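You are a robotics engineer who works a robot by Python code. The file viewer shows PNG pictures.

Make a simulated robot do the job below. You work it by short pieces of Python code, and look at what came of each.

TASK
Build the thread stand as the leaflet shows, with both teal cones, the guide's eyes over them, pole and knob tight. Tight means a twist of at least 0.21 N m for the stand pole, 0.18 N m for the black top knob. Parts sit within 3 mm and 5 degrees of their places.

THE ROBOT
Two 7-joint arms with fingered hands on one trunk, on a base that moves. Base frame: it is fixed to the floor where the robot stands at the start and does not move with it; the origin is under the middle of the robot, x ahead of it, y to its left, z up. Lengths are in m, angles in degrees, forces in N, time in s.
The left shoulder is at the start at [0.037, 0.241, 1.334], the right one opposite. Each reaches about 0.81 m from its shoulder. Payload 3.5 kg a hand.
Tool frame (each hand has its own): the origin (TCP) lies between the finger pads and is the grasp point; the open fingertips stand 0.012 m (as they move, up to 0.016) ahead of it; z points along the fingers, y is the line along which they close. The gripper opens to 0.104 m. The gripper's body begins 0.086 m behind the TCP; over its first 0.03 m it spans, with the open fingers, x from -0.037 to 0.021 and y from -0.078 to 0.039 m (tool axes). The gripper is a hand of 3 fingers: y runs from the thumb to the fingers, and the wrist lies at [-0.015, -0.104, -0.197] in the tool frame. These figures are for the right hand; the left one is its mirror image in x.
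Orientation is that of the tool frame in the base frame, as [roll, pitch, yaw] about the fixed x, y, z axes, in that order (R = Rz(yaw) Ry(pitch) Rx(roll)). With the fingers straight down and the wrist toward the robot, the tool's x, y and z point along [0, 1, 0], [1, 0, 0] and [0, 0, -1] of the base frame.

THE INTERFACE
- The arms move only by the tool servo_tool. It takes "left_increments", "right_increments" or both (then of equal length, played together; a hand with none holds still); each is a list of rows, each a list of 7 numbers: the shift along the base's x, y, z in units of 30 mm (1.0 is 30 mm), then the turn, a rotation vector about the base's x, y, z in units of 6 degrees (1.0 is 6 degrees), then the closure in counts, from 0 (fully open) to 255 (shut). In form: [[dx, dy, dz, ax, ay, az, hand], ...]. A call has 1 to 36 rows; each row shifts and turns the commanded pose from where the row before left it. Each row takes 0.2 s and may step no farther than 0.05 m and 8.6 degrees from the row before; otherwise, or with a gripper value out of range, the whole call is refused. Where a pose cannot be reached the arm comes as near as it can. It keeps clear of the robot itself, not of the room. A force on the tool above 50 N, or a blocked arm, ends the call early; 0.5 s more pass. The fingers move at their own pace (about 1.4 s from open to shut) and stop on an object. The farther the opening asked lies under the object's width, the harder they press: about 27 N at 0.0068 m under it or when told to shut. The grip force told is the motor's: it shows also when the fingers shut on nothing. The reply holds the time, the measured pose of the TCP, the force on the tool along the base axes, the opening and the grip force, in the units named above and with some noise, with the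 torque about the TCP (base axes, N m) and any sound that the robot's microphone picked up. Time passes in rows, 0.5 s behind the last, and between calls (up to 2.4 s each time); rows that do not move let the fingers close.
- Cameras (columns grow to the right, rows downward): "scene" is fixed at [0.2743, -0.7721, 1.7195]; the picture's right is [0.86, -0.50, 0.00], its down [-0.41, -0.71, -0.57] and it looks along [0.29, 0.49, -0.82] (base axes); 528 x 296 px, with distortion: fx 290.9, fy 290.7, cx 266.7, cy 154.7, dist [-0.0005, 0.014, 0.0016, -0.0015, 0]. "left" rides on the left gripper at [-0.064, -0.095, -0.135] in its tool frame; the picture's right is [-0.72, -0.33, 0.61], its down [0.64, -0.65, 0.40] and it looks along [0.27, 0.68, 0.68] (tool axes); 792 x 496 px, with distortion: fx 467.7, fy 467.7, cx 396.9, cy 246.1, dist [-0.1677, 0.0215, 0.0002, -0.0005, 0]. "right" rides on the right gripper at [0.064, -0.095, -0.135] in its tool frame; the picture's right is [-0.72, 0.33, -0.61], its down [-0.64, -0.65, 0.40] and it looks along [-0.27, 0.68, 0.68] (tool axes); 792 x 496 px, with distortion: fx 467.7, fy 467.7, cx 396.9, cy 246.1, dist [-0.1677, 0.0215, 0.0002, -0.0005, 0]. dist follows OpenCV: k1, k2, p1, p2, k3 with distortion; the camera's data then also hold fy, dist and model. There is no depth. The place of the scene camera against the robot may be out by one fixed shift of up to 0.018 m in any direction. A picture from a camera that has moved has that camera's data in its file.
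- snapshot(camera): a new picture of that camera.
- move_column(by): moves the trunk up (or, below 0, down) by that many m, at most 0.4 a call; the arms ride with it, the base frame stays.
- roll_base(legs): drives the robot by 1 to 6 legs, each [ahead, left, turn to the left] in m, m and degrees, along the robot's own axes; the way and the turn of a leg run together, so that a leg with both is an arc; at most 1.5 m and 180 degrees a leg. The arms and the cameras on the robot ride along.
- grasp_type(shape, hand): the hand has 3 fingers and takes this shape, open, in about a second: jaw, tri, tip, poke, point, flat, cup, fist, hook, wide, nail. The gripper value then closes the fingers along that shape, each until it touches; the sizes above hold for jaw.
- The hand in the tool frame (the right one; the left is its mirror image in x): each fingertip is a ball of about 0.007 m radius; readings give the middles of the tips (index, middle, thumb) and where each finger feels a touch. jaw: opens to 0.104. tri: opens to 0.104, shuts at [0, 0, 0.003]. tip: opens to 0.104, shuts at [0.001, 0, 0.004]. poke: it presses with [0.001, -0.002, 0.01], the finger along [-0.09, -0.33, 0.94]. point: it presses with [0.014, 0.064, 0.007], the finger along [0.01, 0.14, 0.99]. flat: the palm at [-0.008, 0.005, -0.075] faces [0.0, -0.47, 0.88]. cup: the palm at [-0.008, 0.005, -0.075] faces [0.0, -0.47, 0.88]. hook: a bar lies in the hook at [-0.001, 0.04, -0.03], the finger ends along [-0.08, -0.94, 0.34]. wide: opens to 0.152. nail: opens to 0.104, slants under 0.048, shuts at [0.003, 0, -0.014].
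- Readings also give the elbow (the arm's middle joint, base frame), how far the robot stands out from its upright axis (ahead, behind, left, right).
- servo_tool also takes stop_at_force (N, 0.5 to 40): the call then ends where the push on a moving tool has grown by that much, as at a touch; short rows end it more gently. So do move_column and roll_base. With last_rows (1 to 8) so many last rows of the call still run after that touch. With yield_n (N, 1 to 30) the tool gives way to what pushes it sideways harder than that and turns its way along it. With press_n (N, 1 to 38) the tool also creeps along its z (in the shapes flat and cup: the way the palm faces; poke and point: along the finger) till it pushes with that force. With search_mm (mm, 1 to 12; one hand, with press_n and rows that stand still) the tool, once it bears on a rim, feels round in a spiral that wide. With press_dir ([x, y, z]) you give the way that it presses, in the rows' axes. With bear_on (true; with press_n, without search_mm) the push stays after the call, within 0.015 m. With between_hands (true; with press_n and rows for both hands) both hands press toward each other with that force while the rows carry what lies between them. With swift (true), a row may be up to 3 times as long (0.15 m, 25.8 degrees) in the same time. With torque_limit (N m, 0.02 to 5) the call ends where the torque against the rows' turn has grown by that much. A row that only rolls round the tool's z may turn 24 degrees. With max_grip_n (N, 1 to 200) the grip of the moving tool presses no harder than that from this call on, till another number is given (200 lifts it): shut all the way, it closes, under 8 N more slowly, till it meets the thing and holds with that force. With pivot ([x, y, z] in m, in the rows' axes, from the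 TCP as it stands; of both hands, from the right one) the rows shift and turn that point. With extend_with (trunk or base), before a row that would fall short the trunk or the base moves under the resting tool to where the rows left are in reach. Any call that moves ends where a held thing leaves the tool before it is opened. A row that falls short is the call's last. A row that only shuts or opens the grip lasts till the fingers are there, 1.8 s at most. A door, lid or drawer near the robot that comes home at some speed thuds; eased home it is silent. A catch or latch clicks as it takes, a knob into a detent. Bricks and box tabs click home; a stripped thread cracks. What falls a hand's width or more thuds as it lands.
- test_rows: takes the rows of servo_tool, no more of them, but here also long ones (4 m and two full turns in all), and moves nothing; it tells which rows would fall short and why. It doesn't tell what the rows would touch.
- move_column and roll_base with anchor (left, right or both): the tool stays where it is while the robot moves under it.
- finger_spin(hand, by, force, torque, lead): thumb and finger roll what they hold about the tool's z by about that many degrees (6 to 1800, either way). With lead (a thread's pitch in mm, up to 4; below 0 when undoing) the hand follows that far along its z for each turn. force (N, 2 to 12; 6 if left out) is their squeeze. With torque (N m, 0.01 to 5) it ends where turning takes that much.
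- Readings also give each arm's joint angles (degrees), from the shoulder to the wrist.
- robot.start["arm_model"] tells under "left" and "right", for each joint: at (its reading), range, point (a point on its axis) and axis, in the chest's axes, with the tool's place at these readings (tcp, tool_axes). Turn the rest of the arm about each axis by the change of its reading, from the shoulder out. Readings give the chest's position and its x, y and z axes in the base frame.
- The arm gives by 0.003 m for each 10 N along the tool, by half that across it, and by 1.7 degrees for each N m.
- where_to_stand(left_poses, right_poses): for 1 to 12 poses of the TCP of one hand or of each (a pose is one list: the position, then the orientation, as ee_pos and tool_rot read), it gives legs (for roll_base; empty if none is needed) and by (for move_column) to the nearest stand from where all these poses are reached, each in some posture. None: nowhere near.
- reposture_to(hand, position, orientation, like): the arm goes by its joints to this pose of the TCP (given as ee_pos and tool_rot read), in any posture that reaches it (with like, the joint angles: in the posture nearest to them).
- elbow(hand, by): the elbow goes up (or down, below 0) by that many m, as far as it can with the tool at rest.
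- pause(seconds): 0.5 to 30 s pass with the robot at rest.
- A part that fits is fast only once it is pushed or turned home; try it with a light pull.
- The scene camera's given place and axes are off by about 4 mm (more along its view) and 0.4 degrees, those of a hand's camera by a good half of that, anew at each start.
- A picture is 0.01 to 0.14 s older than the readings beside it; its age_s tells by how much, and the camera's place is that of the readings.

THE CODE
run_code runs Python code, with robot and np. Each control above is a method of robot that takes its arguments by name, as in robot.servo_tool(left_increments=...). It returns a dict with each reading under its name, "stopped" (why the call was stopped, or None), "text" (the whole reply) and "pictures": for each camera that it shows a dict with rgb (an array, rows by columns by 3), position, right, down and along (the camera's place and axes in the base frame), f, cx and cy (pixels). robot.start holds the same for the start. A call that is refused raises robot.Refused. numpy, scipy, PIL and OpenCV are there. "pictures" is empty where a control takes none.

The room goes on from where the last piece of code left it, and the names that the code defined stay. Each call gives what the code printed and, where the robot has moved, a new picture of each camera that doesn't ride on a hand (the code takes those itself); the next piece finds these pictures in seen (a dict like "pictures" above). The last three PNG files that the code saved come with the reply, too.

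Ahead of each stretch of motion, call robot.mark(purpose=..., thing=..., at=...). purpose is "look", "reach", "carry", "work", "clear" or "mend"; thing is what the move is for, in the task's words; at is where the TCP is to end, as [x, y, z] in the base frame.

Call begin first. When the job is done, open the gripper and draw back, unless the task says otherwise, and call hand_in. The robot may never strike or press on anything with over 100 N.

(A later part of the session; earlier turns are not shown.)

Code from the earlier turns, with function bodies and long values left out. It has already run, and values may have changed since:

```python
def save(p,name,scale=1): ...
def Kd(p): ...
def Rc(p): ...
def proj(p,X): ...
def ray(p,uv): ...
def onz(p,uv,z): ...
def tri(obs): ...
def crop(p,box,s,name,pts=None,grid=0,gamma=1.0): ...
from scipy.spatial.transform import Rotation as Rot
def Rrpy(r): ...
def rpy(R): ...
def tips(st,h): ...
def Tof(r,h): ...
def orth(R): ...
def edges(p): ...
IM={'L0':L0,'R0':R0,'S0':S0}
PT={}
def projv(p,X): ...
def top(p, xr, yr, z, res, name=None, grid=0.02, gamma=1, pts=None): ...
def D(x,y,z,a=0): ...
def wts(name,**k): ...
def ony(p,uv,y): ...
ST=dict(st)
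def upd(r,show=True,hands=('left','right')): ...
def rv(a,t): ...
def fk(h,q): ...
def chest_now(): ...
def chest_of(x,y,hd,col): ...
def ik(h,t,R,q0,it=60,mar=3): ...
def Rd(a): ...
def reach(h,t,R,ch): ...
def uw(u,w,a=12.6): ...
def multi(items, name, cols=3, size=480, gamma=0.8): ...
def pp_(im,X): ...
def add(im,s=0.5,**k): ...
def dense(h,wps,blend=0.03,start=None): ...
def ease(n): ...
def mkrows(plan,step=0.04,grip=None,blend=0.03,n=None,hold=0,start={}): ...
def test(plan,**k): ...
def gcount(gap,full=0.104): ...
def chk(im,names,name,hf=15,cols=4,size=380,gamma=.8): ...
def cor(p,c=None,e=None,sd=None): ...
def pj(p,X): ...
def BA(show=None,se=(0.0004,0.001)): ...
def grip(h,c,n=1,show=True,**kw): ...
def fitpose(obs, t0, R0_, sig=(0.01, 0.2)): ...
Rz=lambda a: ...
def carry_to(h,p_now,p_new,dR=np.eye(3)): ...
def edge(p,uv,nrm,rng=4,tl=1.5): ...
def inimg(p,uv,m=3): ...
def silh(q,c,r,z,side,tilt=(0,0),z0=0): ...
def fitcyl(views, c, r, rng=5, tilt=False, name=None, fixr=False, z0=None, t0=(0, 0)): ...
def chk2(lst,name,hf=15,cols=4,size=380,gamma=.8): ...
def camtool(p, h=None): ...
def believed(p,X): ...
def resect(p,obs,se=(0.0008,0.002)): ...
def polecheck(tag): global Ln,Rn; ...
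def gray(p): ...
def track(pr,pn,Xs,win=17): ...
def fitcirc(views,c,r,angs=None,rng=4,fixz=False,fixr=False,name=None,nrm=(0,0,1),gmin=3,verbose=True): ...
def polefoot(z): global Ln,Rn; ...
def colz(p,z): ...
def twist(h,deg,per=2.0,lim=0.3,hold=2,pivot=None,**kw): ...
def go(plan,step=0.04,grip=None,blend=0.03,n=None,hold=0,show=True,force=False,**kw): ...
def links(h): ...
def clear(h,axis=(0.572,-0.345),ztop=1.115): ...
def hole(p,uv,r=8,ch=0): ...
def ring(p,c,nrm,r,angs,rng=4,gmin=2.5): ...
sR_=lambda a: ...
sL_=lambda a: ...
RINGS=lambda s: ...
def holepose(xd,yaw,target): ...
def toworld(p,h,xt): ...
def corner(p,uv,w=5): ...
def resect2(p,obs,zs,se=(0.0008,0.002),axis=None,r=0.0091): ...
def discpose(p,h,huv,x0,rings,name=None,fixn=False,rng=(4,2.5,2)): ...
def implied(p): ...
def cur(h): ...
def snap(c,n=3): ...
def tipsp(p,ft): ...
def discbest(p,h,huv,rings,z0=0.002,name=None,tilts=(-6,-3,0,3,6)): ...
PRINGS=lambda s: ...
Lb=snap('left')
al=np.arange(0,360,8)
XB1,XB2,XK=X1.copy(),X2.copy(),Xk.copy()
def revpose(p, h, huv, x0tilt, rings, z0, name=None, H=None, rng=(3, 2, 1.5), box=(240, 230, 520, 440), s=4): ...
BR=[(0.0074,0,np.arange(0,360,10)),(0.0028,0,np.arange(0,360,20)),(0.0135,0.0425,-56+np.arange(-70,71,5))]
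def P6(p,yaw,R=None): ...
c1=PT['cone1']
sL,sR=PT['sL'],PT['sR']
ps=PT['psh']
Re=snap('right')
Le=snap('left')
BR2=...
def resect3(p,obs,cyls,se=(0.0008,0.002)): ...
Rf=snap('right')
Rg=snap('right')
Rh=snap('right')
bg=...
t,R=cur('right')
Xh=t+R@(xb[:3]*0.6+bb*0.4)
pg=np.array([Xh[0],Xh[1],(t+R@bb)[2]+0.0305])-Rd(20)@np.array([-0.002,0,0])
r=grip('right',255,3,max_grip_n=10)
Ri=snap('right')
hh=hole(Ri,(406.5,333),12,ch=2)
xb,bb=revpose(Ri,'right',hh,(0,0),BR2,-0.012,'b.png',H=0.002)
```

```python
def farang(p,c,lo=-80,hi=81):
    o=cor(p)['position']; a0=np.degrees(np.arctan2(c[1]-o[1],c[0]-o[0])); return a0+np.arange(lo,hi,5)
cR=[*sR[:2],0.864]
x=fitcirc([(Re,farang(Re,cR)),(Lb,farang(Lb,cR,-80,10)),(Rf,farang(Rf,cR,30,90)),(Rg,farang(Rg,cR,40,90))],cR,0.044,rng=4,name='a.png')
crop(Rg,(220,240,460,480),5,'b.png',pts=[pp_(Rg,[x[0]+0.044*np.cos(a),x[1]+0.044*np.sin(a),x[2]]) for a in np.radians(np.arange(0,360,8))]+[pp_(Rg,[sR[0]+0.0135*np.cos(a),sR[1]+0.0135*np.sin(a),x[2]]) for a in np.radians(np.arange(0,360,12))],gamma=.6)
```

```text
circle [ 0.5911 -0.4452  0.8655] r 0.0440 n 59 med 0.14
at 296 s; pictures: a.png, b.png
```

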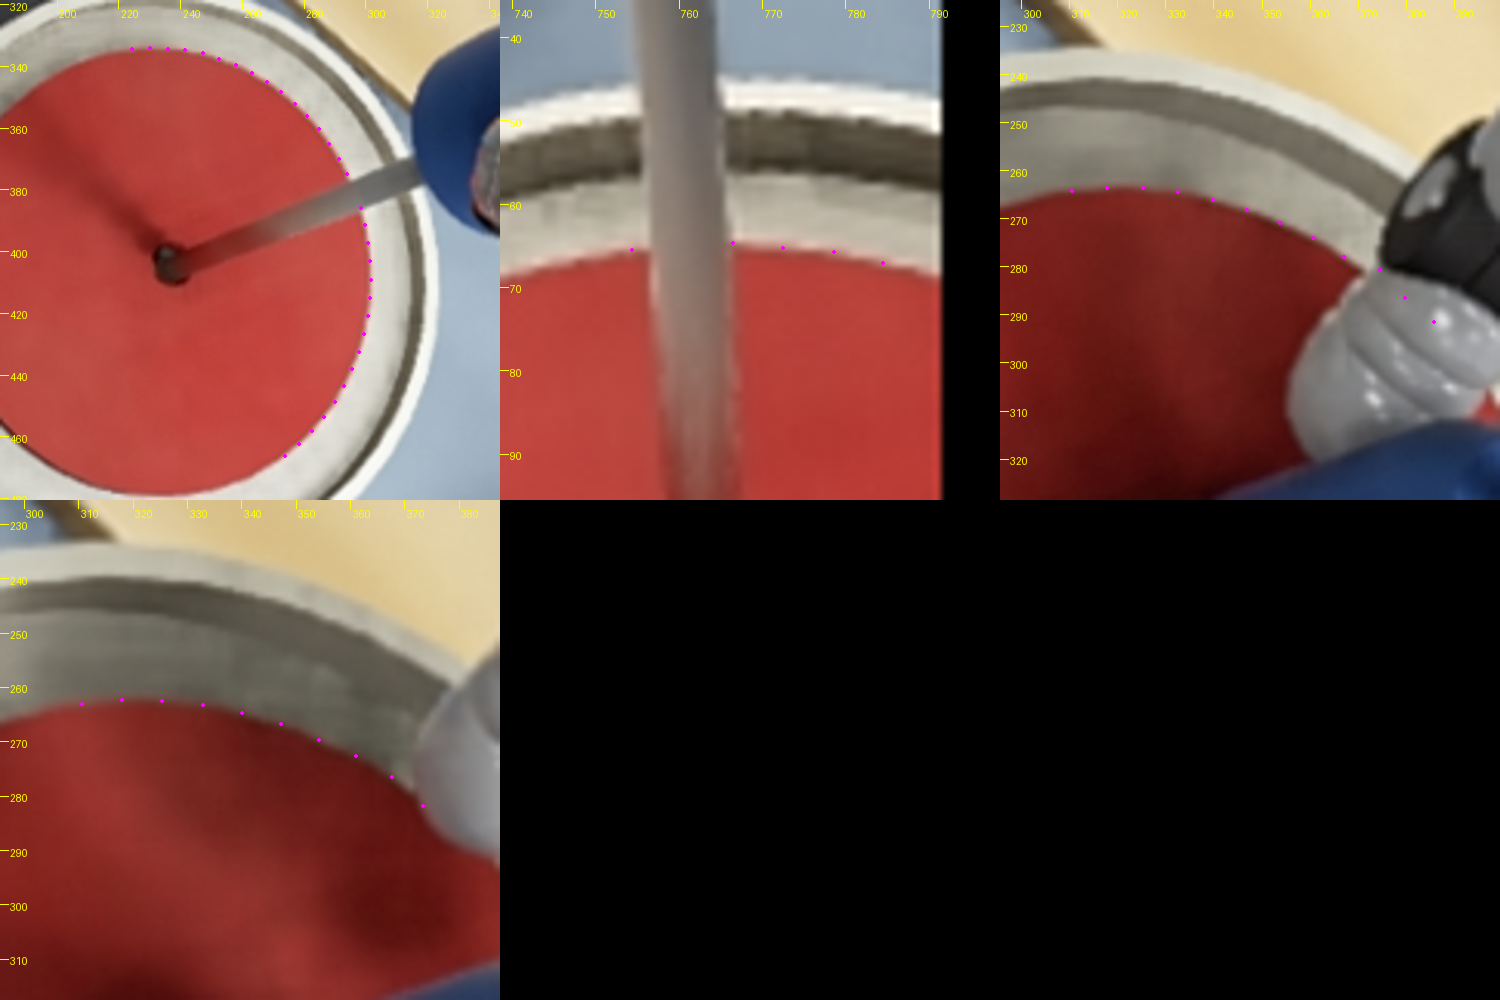

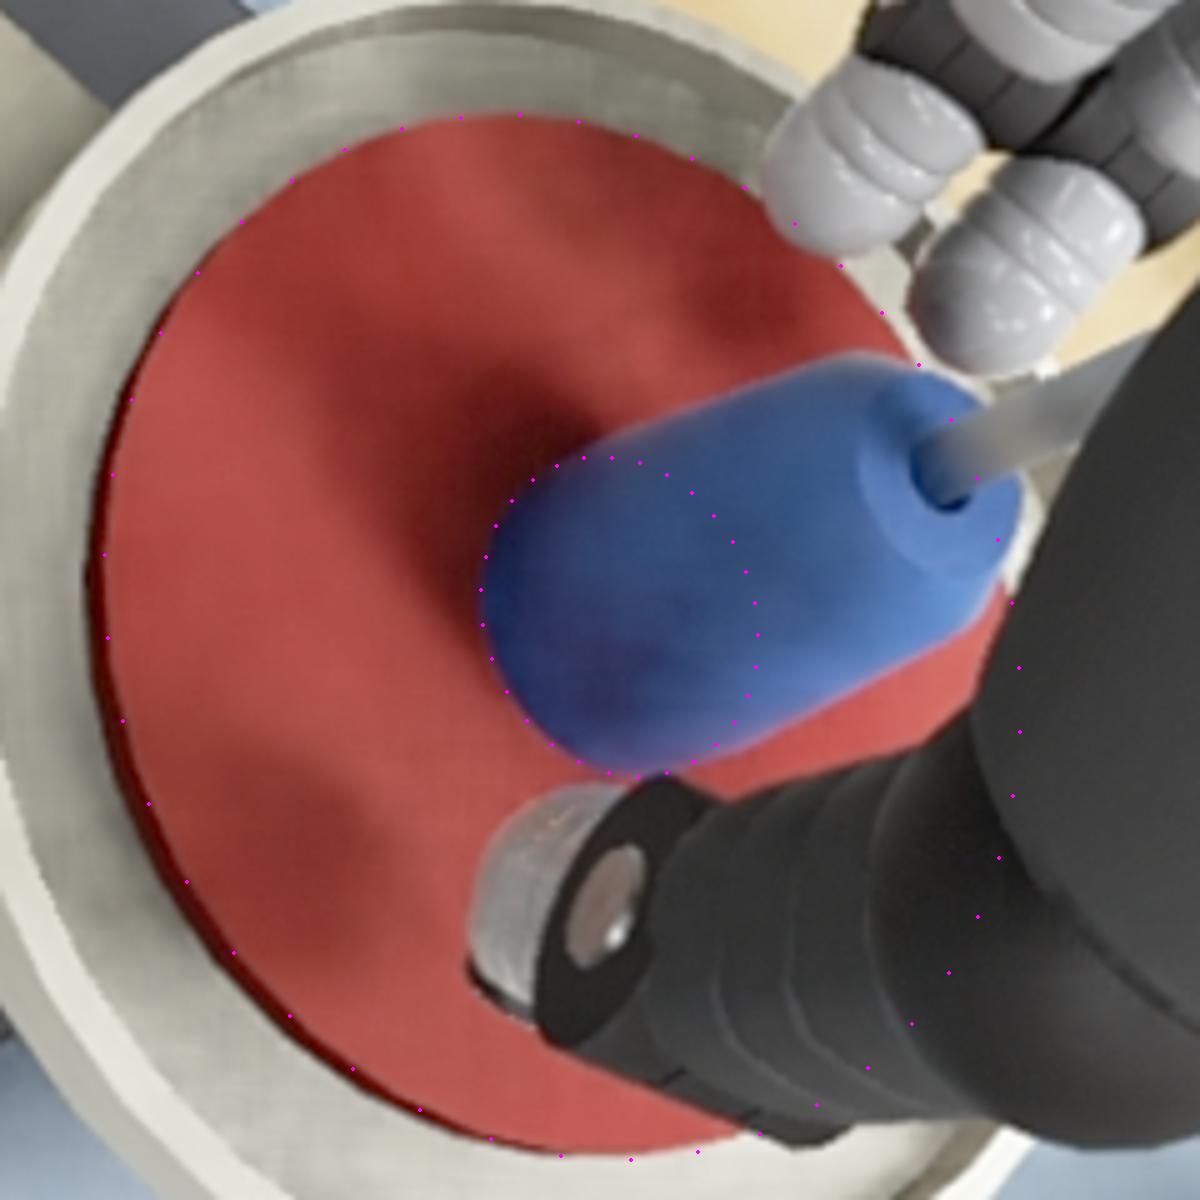

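```python
ZP=0.8655; footR=[*sR[:2],ZP]; footL=[*sL[:2],ZP]
def handpts(h,extra=()):
    s=1 if h=='right' else -1
    P=[((0,0.03,0),0.015),((0,-0.03,0),0.012),((0,0.05,-0.04),0.025),((0,-0.04,-0.05),0.022),((-0.008,0.01,-0.095),0.032),((-0.008,-0.045,-0.1),0.035),((-0.012,-0.07,-0.15),0.04),((-0.015,-0.104,-0.197),0.05),((0.064,-0.095,-0.135),0.03),((0.06,-0.11,-0.16),0.03)]+list(extra)
    return [(np.array([s*p[0],p[1],p[2]]),r) for p,r in P]
def pathclear(h,plan,axis,ztop,rad=0.009,extra=(),blend=0.03):
    P_,Q,L=dense(h,plan,blend,None); best=(9,)
    for i in range(0,400,4):
        R=Q[i].as_matrix()
        for p,r in handpts(h,extra):
            X=P_[i]+R@p; d=np.hypot(max(np.linalg.norm(X[:2]-axis[:2])-rad,0),max(X[2]-ztop,0))-r
            if d<best[0]: best=(round(d,3),P_[i].round(3),p)
    return best
t,R=cur('right'); Rt=Rd(5)
pH=np.array([sL[0],sL[1],sL[2]+0.016])-Rt@bb; print(pH)
planR=[(t+[0,0,0.06],R),(np.array([0.745,-0.42,1.05]),Rd(15)),(np.array([0.69,-0.34,1.12]),Rd(8)),(np.array([0.60,-0.245,1.12]),Rt),(pH+[0,0,0.045],Rt),(pH,Rt)]
print(pathclear('right',planR,ps,1.115,extra=[((0,0,0.02),0.016)]),pathclear('right',planR,sR,0.967,0.003))
test({'right':planR+[(np.array([pH[0],pH[1],0.893]),Rt)]})
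ch=(np.array(ST['chest position']),np.array(ST['chest axes']).T)
for p,Rr in planR+[(np.array([pH[0],pH[1],0.893]),Rt)]:
    e,q=reach('right',p,Rr,ch); print(p,round(e,4),np.round(q,0))
```

```text
[ 0.5544 -0.2368  1.0139]
(np.float64(0.043), array([ 0.65 , -0.297,  1.12 ]), array([ 0.  , -0.03,  0.  ])) (np.float64(0.029), array([ 0.773, -0.447,  0.818]), array([ 0.06, -0.11, -0.16]))
every row is in reach
right fingertips at the last pose, as now bent (base frame): [[0.565, -0.229, 0.89], [0.569, -0.247, 0.89], [0.537, -0.239, 0.891]]
[ 0.7726 -0.4465  0.8778] 0.0001 [ 48.  35. -33.  71.  50. -60.  -6.]
[ 0.745 -0.42   1.05 ] 0.0002 [ 58.  36. -26.  93.  47. -89.  12.]
[ 0.69 -0.34  1.12] 0.0 [  64.   26.  -27.  108.   39. -111.   31.]
[ 0.6   -0.245  1.12 ] 0.0002 [  83.   30.  -59.  125.   55. -110.   72.]
[ 0.5544 -0.2368  1.0589] 0.0003 [  75.   30.  -64.  135.   47. -112.   80.]
[ 0.5544 -0.2368  1.0139] 0.0002 [  61.   29.  -61.  135.   34. -112.   73.]
[ 0.5544 -0.2368  0.893 ] 0.0 [ 27.  22. -49. 127.   3. -98.  50.]
at 296 s; pictures: scene
```

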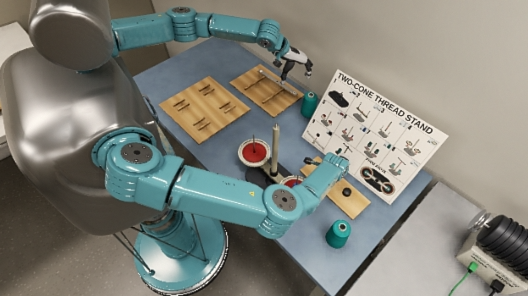

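```python
robot.mark(purpose='carry',thing='second blue holder to the left spindle',at=[float(v) for v in pH])
r=go({'right':planR},step=0.04,blend=0.03)
print(clear('right'))
Rj=snap('right'); hh=hole(Rj,(404,339),12,ch=2)
xb,bb=revpose(Rj,'right',hh,(0,0),BR2,-0.011,'b.png',H=0.001)
crop(Rj,(0,0,792,496),1.6,'a.png',pts=[pp_(Rj,PT[n]) for n in('A','B','C1','C2','LL','cone1','sL','eye1','ghole')]+[pp_(Rj,footL)],grid=50,gamma=.8)
```

```text
t 299.7 stopped None
  ! right_touch: [[0.0042, 0.007, 0.0041], [-0.0101, 0.008, 0.0046], [-0.0011, -0.0125, 0.0041]]
  right [0.553, -0.2355, 1.0162] [-179.8, -0.2, 95.3] F [0.1, 0.7, 0.2]  T [0.0, -0.01, 0.01] gap 0.0139 6.7 q [95.1, 35.2, -94.4, 135.0, 49.4, -90.9, 96.6] el [0.4756, -0.5431, 1.2282]
(np.float64(0.133), array([ 0.4851, -0.2587,  1.168 ]))
top(tool) [-0.0035 -0.0028 -0.0105] tilt [-0.63  0.71] bottom [-0.003  -0.0023  0.032 ] n 80 med 0.12
at 300 s; pictures: scene, b.png, a.png
```

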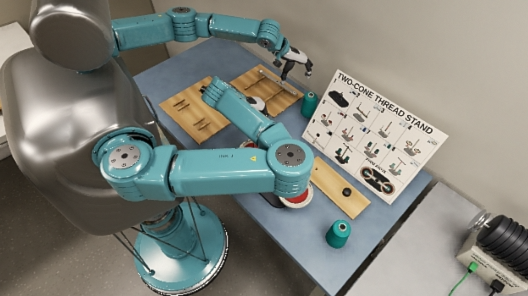

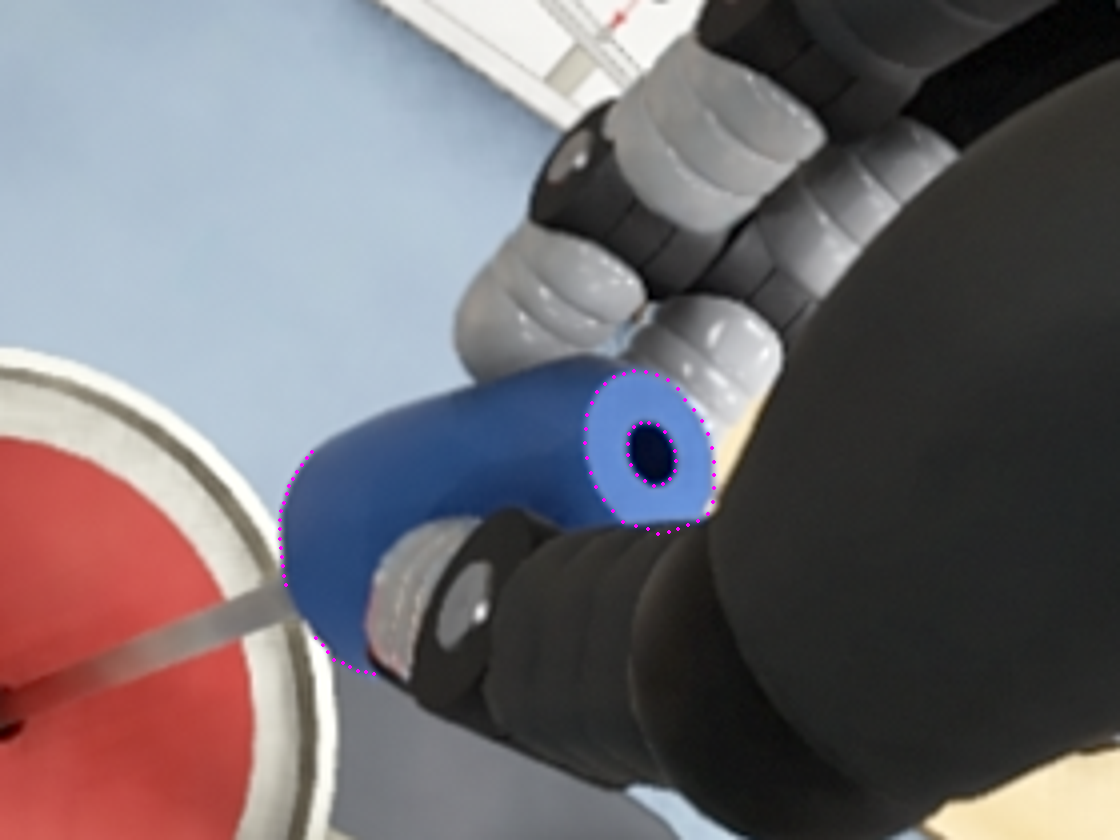

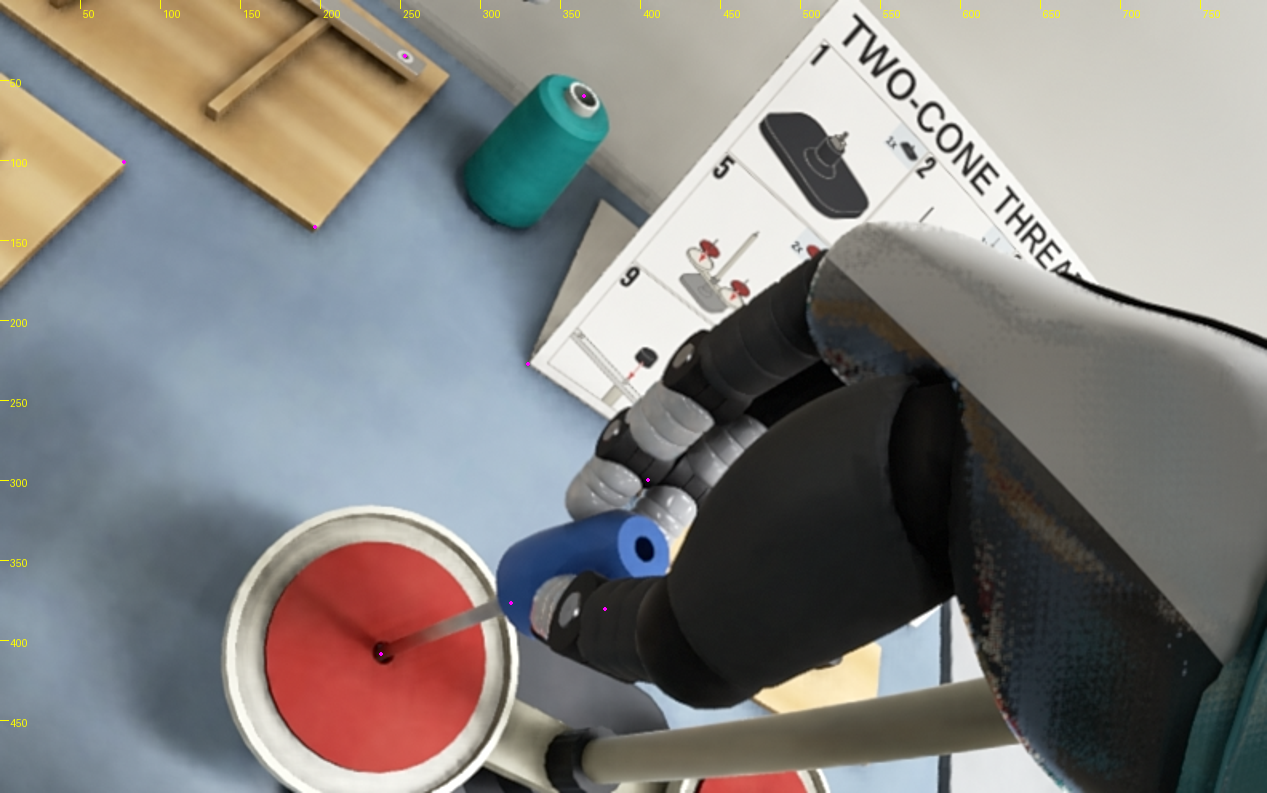

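```python
its=[(Rj,pp_(Rj,PT[x]),12,[pp_(Rj,PT[x])]) for x in('A','B','LL','eye1','cone1')]+[(Rj,pp_(Rj,footL),14,[pp_(Rj,footL)])]
print([np.round(i[1],1) for i in its]); multi(its,'a.png',cols=3,size=420)
```

```text
[array([196.2, 141.6]), array([ 77. , 100.9]), array([329.7, 226.7]), array([252.3,  34.3]), array([364.5,  59.4]), array([237.5, 408.4])]
at 300 s; pictures: a.png
```

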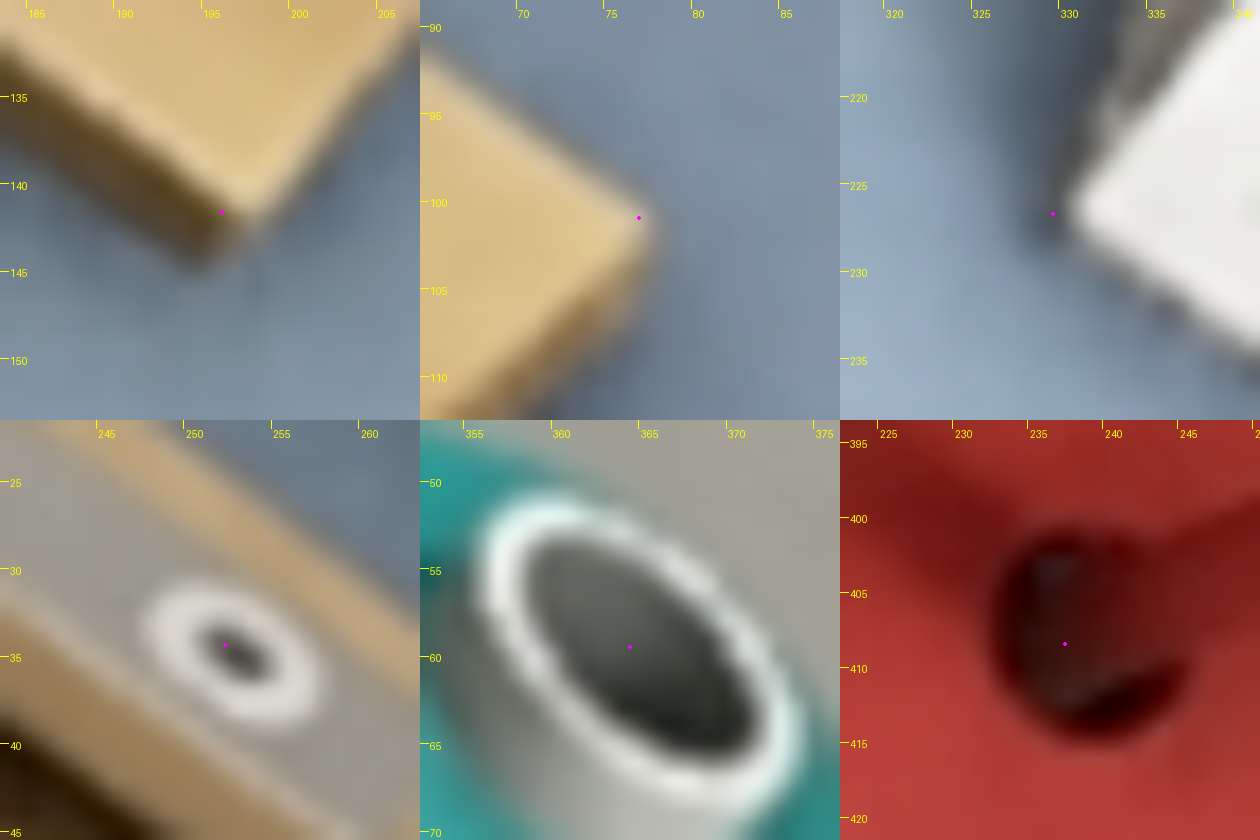

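```python
resect3(Rj,[('A',(197.5,142.2)),('B',(77.9,101.3)),('LL',(330.4,226.6)),('eye1',(252.8,34.9)),('cone1',(365.1,59.8))],[(ps[:2],0.0091,np.arange(0.88,1.02,0.03),0.5,5),(sL[:2],0.0025,np.arange(0.90,0.95,0.01),0.3,3)])
bw=toworld(Rj,'right',bb); d=sL[:2]-bw[:2]; print(bw,d)
t,R=cur('right')
Rn_=Rd(5)@Rot.from_rotvec([xb[3]*0.6,xb[4]*0.6,0]).as_matrix().T
p1=t+R@bb+[d[0],d[1],0]-Rn_@bb; print(t,p1,rpy(Rn_))
robot.mark(purpose='carry',thing='second blue holder onto the left spindle',at=[float(p1[0]),float(p1[1]),0.897])
r=go({'right':[(p1+[0,0,-0.008],Rn_),(p1+[0,0,-0.038],Rn_)]},step=0.005,blend=0.002,stop_at_force=3)
Rk=snap('right'); crop(Rk,(180,180,600,496),2.8,'a.png',grid=20,gamma=.8); print(cur('right')[0],clear('right'))
```

```text
resect [-1.2  0.2  0.3] [ 0.08 -0.02 -0.02] [-0.3 -0.4  0.3  0.1 -0.   0.1  0.1 -0.1 -0.2 -0.1] edges 20 [ 1.8 -4.4  1.7 -0.4  0.7 -0.2 -0.4 -0.2  0.9  0.3 -0.2  1.1 -0.2  0.1  0.1  0.  -0.1  0.  -0.2 -0.1]
[ 0.5518 -0.2395  0.9822] [ 0.0004 -0.0007]
[ 0.5551 -0.2368  1.0141] [ 0.5556 -0.2371  1.014 ] [-179.6212    0.4286   95.0014]
t 302.0 stopped None
  ! right_touch: [[0.0041, 0.0068, 0.0039], [-0.0101, 0.009, 0.0053], [-0.0022, -0.0122, 0.0038]]
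  right [0.5529, -0.2379, 0.9771] [-179.9, 0.4, 95.0] F [-0.6, 0.1, -0.2]  T [0.03, 0.01, 0.03] gap 0.0139 7.0 q [90.4, 34.7, -98.5, 133.7, 41.9, -89.6, 97.4] el [0.4759, -0.5378, 1.207]
[ 0.555  -0.2378  0.9766] (np.float64(0.124), array([ 0.4849, -0.2582,  1.1298]))
at 302 s; pictures: scene, a.png
```

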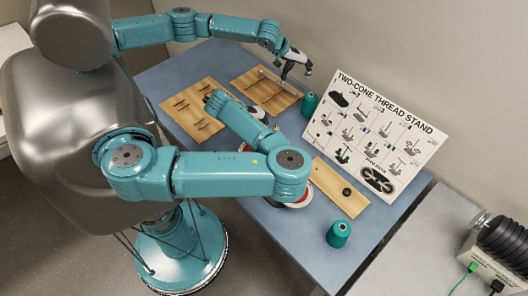

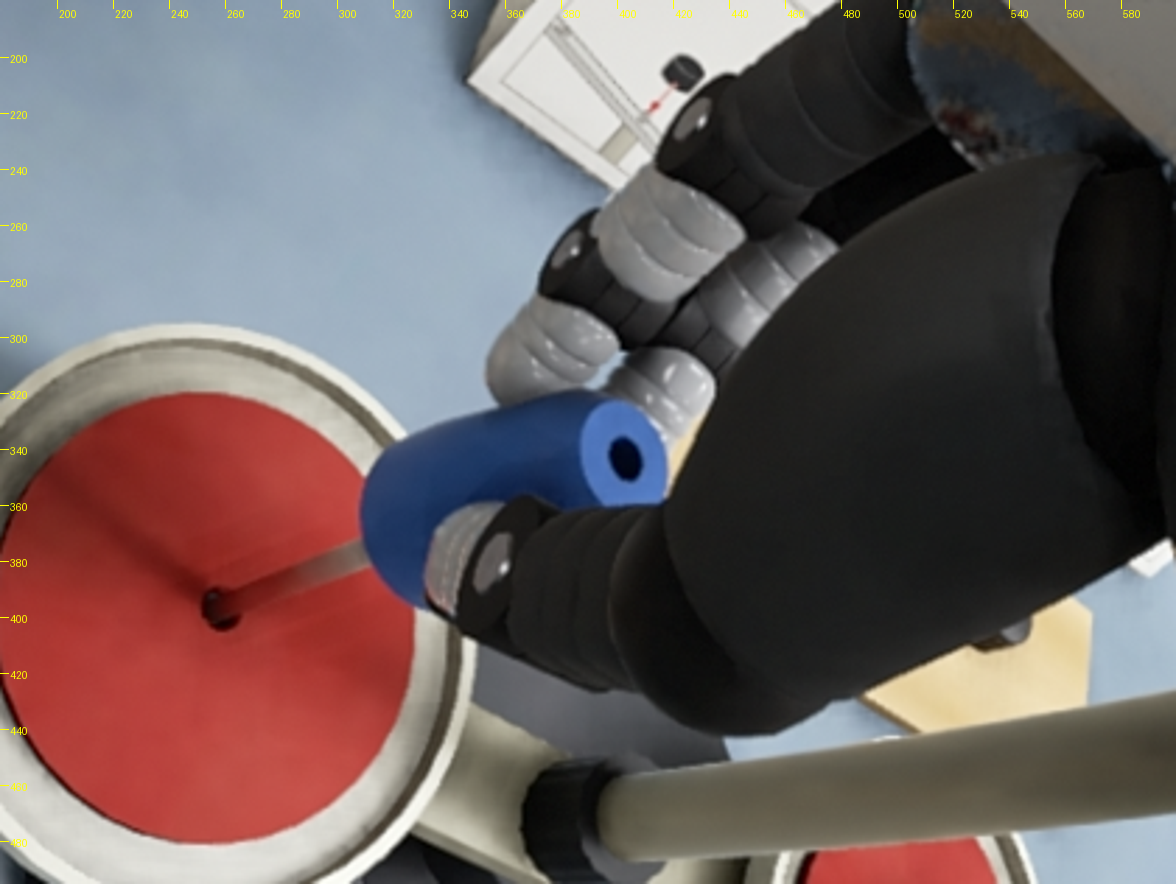

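```python
t,R=cur('right')
r=go({'right':[(np.array([t[0]+0.0002,t[1]+0.0003,0.8968]),R)]},step=0.0055,stop_at_force=3.5)
print(cur('right')[0],clear('right'))
if cur('right')[0][2]<0.903:
    robot.mark(purpose='clear',thing='second blue holder',at=[0.555,-0.238,1.05])
    grip('right',gcount(0.05,0.152),1)
Rk=snap('right'); crop(Rk,(200,220,480,496),4,'a.png',pts=[pp_(Rk,[sL[0]+0.0135*np.cos(a),sL[1]+0.0135*np.sin(a),ZP]) for a in np.radians(np.arange(0,360,12))],grid=20,gamma=.7)
```

```text
t 305.8 stopped None
  ! right_touch: [[0.0038, 0.0067, 0.0043], [-0.0096, 0.009, 0.0057], [-0.0006, -0.0125, 0.0032]]
  right [0.5539, -0.2368, 0.8977] [180.0, 0.5, 95.2] F [0.3, 0.6, 1.7]  T [-0.04, 0.01, 0.03] gap 0.0134 9.9 q [81.5, 32.9, -107.0, 127.0, 27.9, -83.7, 100.3] el [0.4695, -0.5325, 1.1659]
[ 0.5537 -0.2366  0.8965] (np.float64(0.114), array([ 0.4583, -0.3564,  1.118 ]))
t 307.6 stopped None
  right [0.5531, -0.2379, 0.8974] [-179.9, 0.5, 95.1] F [0.2, 0.2, -0.3] [-0.01, 0.05, 0.67] T [0.0, 0.02, -0.04] gap 0.0494 0.1 q [81.5, 32.9, -107.0, 127.0, 27.9, -83.6, 100.3] el [0.4695, -0.5325, 1.1659]
at 308 s; pictures: scene, a.png
```

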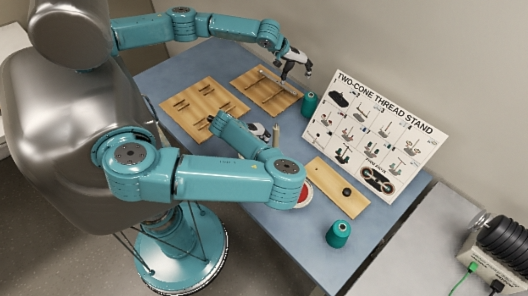

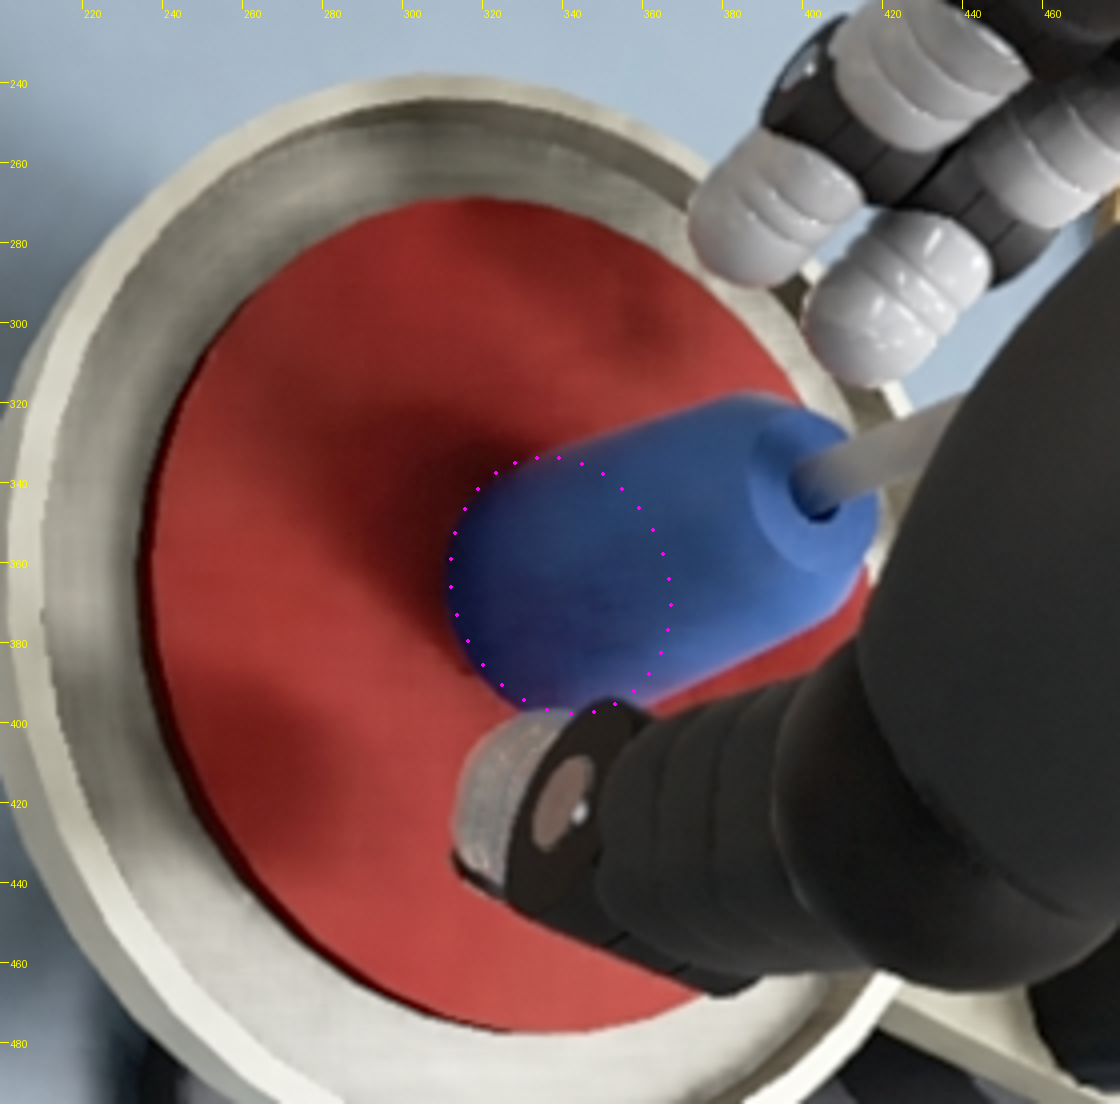

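```python
S_=snap('scene'); crop(S_,(0,0,300,296),4,'a.png',grid=20,gamma=.7)
u=np.array([0.976,0.218]); 
resect(Le,[('LL',(731.5,310.0))]) if False else None
multi([(Le,(510,305),75,[pp_(Le,c1)]),(Rj,(335,95),60,[pp_(Rj,c1)])],'b.png',cols=2,size=700,gamma=.6)
print(robot.start.keys()); print(robot.start['text'][-900:])
```

```text
dict_keys(['stopped', 'text', 't', 'left_ee_pos', 'left_tool_rot', 'left_contact_force', 'left_ft_torque', 'left_finger_gap', 'left_grasp_force', 'left_shape', 'left_fingertips', 'left_joint angles', 'left_elbow', 'right_ee_pos', 'right_tool_rot', 'right_contact_force', 'right_ft_torque', 'right_finger_gap', 'right_grasp_force', 'right_shape', 'right_fingertips', 'right_joint angles', 'right_elbow', 'trunk travel left (down, up)', 'robot x, y, heading', 'stands out', 'chest position', 'chest axes', 'pictures', 'arm_model'])

left_grasp_force: 0.0
left_shape: jaw
left_fingertips: [[-0.0064, 0.0584, 0.0025], [0.0102, 0.0595, 0.0048], [-0.0007, -0.0591, 0.0021]]
left_joint angles: [71.2, -3.3, -49.1, 91.9, 23.3, -113.9, 55.4]
left_elbow: [0.3239, 0.1999, 1.2435]
right_ee_pos: [0.3432, -0.3264, 1.0717]
right_tool_rot: [-179.9, 0.1, 90.1]
right_contact_force: [-0.9, 0.1, 0.8]
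right_ft_torque: [0.02, 0.02, 0.01]
right_finger_gap: 0.1034
right_grasp_force: 0.2
right_shape: jaw
right_fingertips: [[0.0059, 0.0572, 0.003], [-0.011, 0.0586, 0.0041], [-0.0004, -0.059, 0.002]]
right_joint angles: [-8.1, 49.1, 12.4, 143.8, 41.0, -89.6, 31.7]
right_elbow: [0.0234, -0.4731, 1.1389]
trunk travel left (down, up): [-0.429, 0.325]
robot x, y, heading: [0.0022, 0.0031, 0.1]
stands out: [0.578, 0.24, 0.302, 0.55]
chest position: [0.0179, 0.0001, 1.3357]
chest axes: [[0.9989, 0.0, -0.0475], [0.0, 1.0, 0.0], [0.0475, 0.0, 0.9989]]
at 308 s; pictures: a.png, b.png
```

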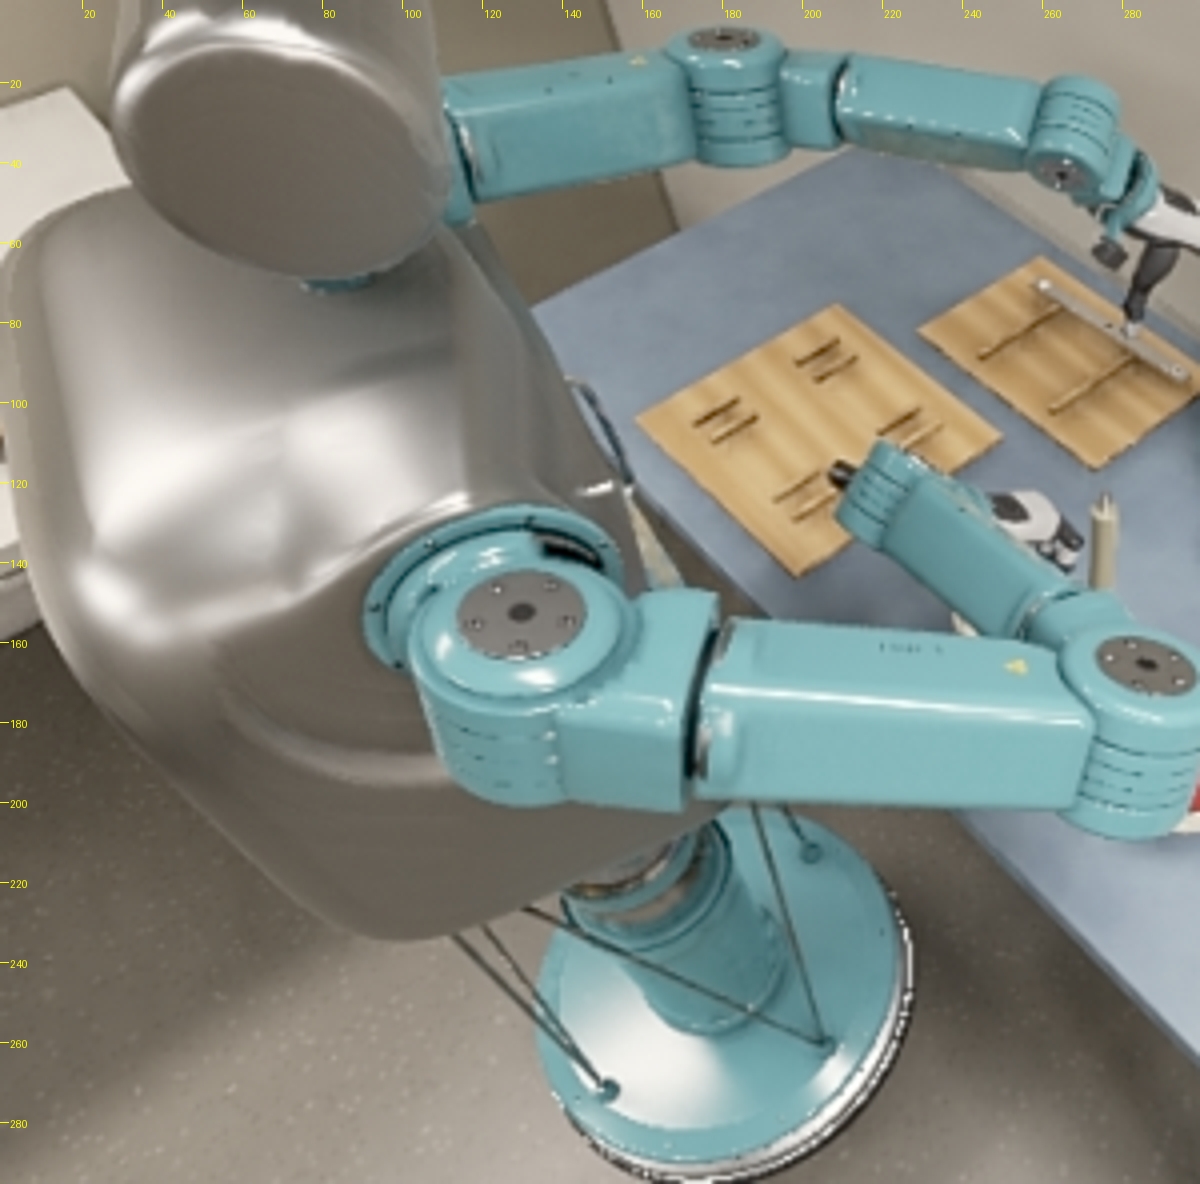

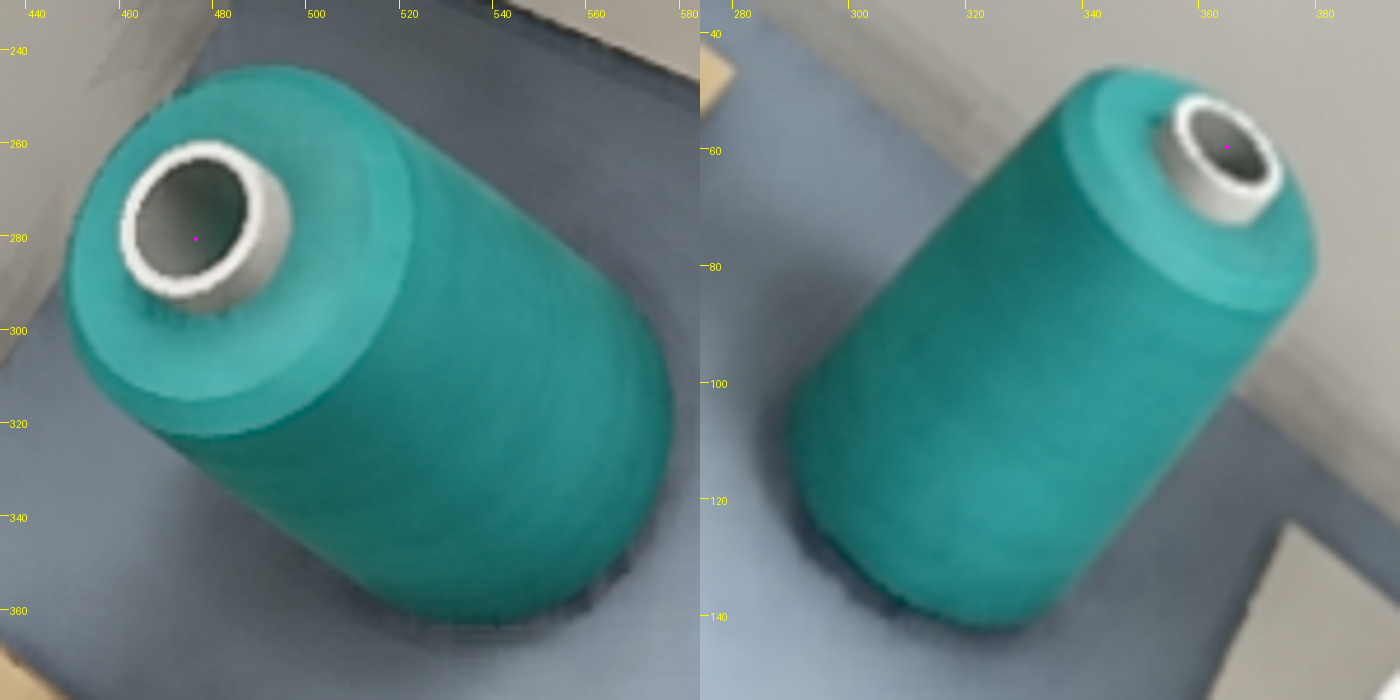

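```python
q=cor(S_)
for uv in[(160,122),(190,153),(240,201),(299,265)]:
    X=onz(q,uv,0.781); print(X,X[:2]@u)
print('robot u',np.array([0.151,-0.153])@u)
# earlier scene pictures at other stands, for the trunk's lower corners
print([(k,v['cam'],v.get('stand')) for k,v in IM.items() if v['cam']=='scene'])
S0=robot.start['pictures']['scene']; crop(S0,(0,0,300,296),3,'a.png',grid=20,gamma=.7)
resect(Le,[('LL',(731.0,310.5)),('cone1',(475.4,276.6))],se=(0.002,0.003))
fitcirc([(Le,al),(Rj,al)],c1,0.0085,rng=2.5)
fitcirc([(Le,al),(Rj,al)],c1,0.0105,rng=2)
near=lambda p,c,lo=-70,hi=71: farang(p,c,lo,hi)+180
xs=fitcirc([(Le,near(Le,c1)),(Rj,near(Rj,c1))],[c1[0],c1[1],0.876],0.026,rng=4,name='b.png')
xbt=fitcirc([(Le,near(Le,c1)),(Rj,near(Rj,c1))],[c1[0],c1[1],0.790],0.033,rng=5,name='c.png')
```

```text
[0.3107 0.1485 0.781 ] 0.3356030063363093
[ 0.3592 -0.0662  0.781 ] 0.33612921862680817
[ 0.4328 -0.3493  0.781 ] 0.3462146090291761
[ 0.4902 -0.6359  0.781 ] 0.33981232413968526
robot u 0.11402199999999998
[('S0', 'scene', None), ('S21', 'scene', 2)]
resect [-2.1  1.2 -0.1] [ 0.05  0.1  -0.01] [ 0.1  0.1 -0.  -0. ]
circle [ 0.8824 -0.123   0.891 ] r 0.0087 n 90 med 0.23
circle [ 0.8835 -0.1228  0.8895] r 0.0111 n 90 med 0.17
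circle [ 0.8825 -0.1229  0.8799] r 0.0275 n 58 med 0.06
circle [ 0.878  -0.1222  0.7929] r 0.0329 n 58 med 0.50
at 308 s; pictures: a.png, b.png, c.png
```

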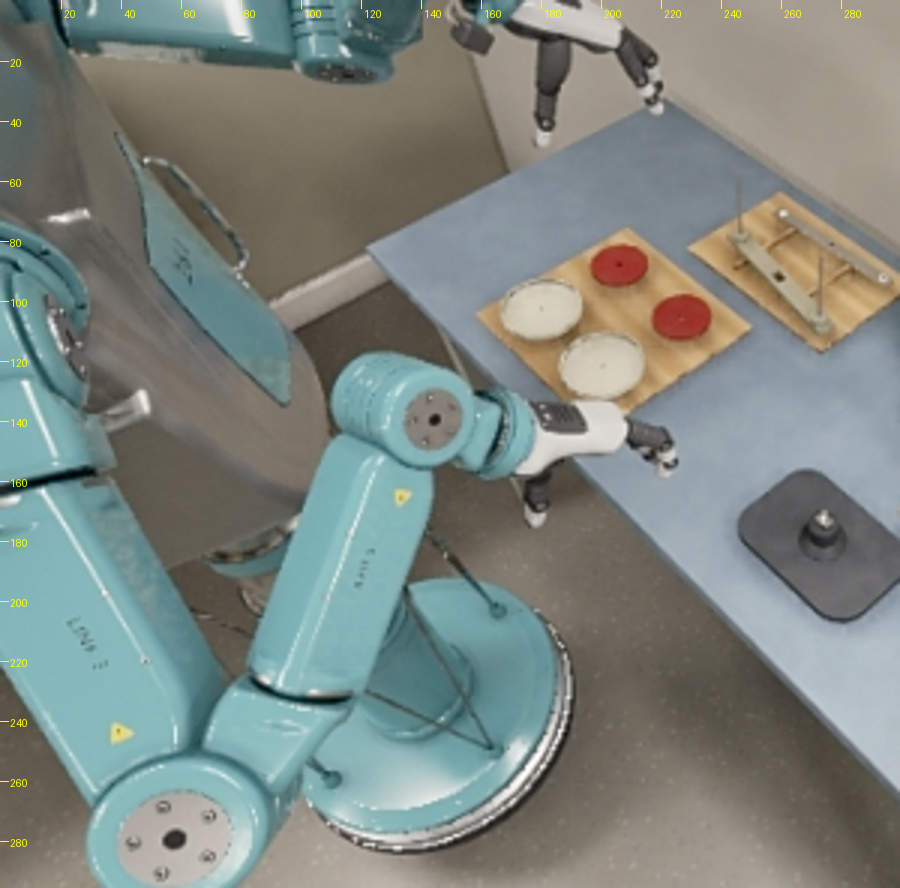

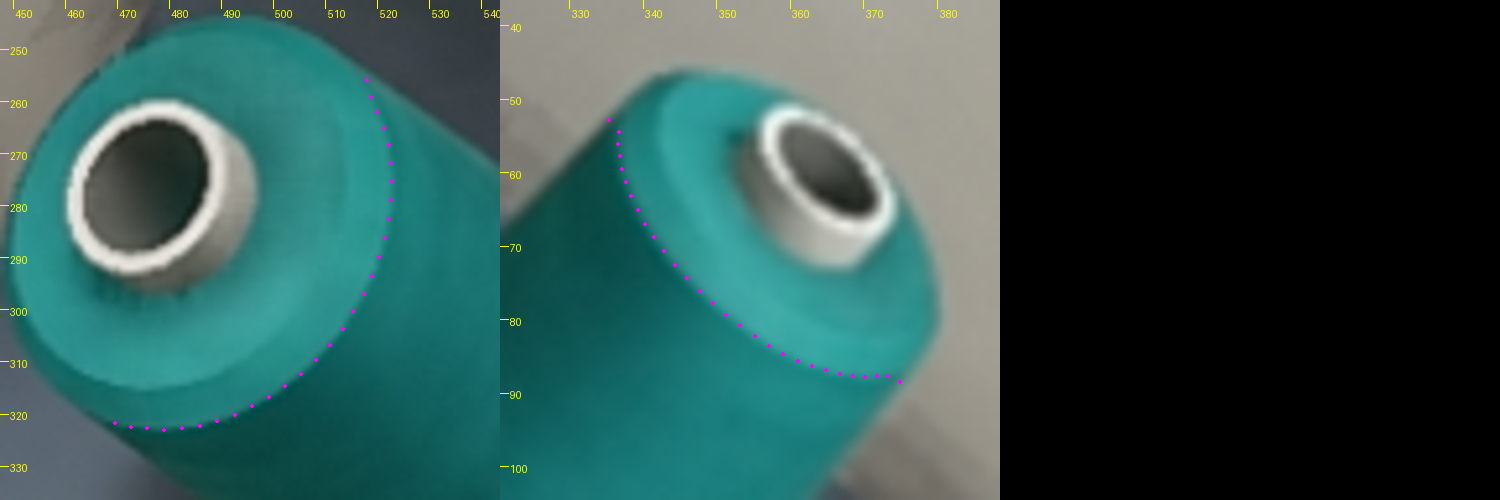

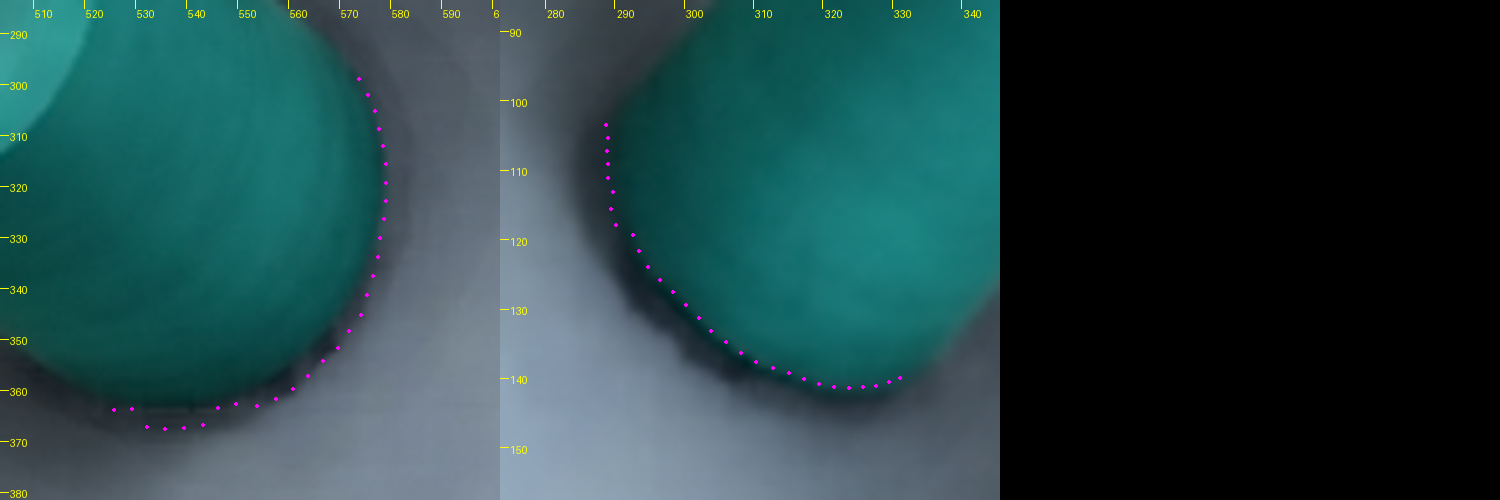

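```python
crop(S0,(20,30,130,180),6,'a.png',grid=10,gamma=.7)
crop(S_,(110,60,220,210),6,'b.png',grid=10,gamma=.7)
def inchest(p,cp,cR):
    q=dict(cor(p)); q['position']=cR.T@(q['position']-cp); q['R']=q['R']@cR; q['right'],q['down'],q['along']=q['R']; return q
q0=inchest(IM['S0'],np.array(robot.start['chest position']),np.array(robot.start['chest axes']).T)
q1=inchest(S_,np.array(ST['chest position']),np.array(ST['chest axes']).T)
print(tri([(q0,(53,52)),(q1,(144,94))]))
print(tri([(q0,(81,86)),(q1,(157,119))]))
print(tri([(q0,(48,135)),(q1,(151,121))]))
```

```text
(array([ 0.1209,  0.0833, -0.0982]), [[-0.0, 0.0], [0.0, -0.0]])
(array([ 0.1363,  0.1003, -0.2288]), [[0.3, -1.3], [-0.4, 1.2]])
(array([ 0.0812, -0.1731, -0.0485]), [[-10.3, -31.6], [6.3, 29.1]])
at 308 s; pictures: a.png, b.png
```

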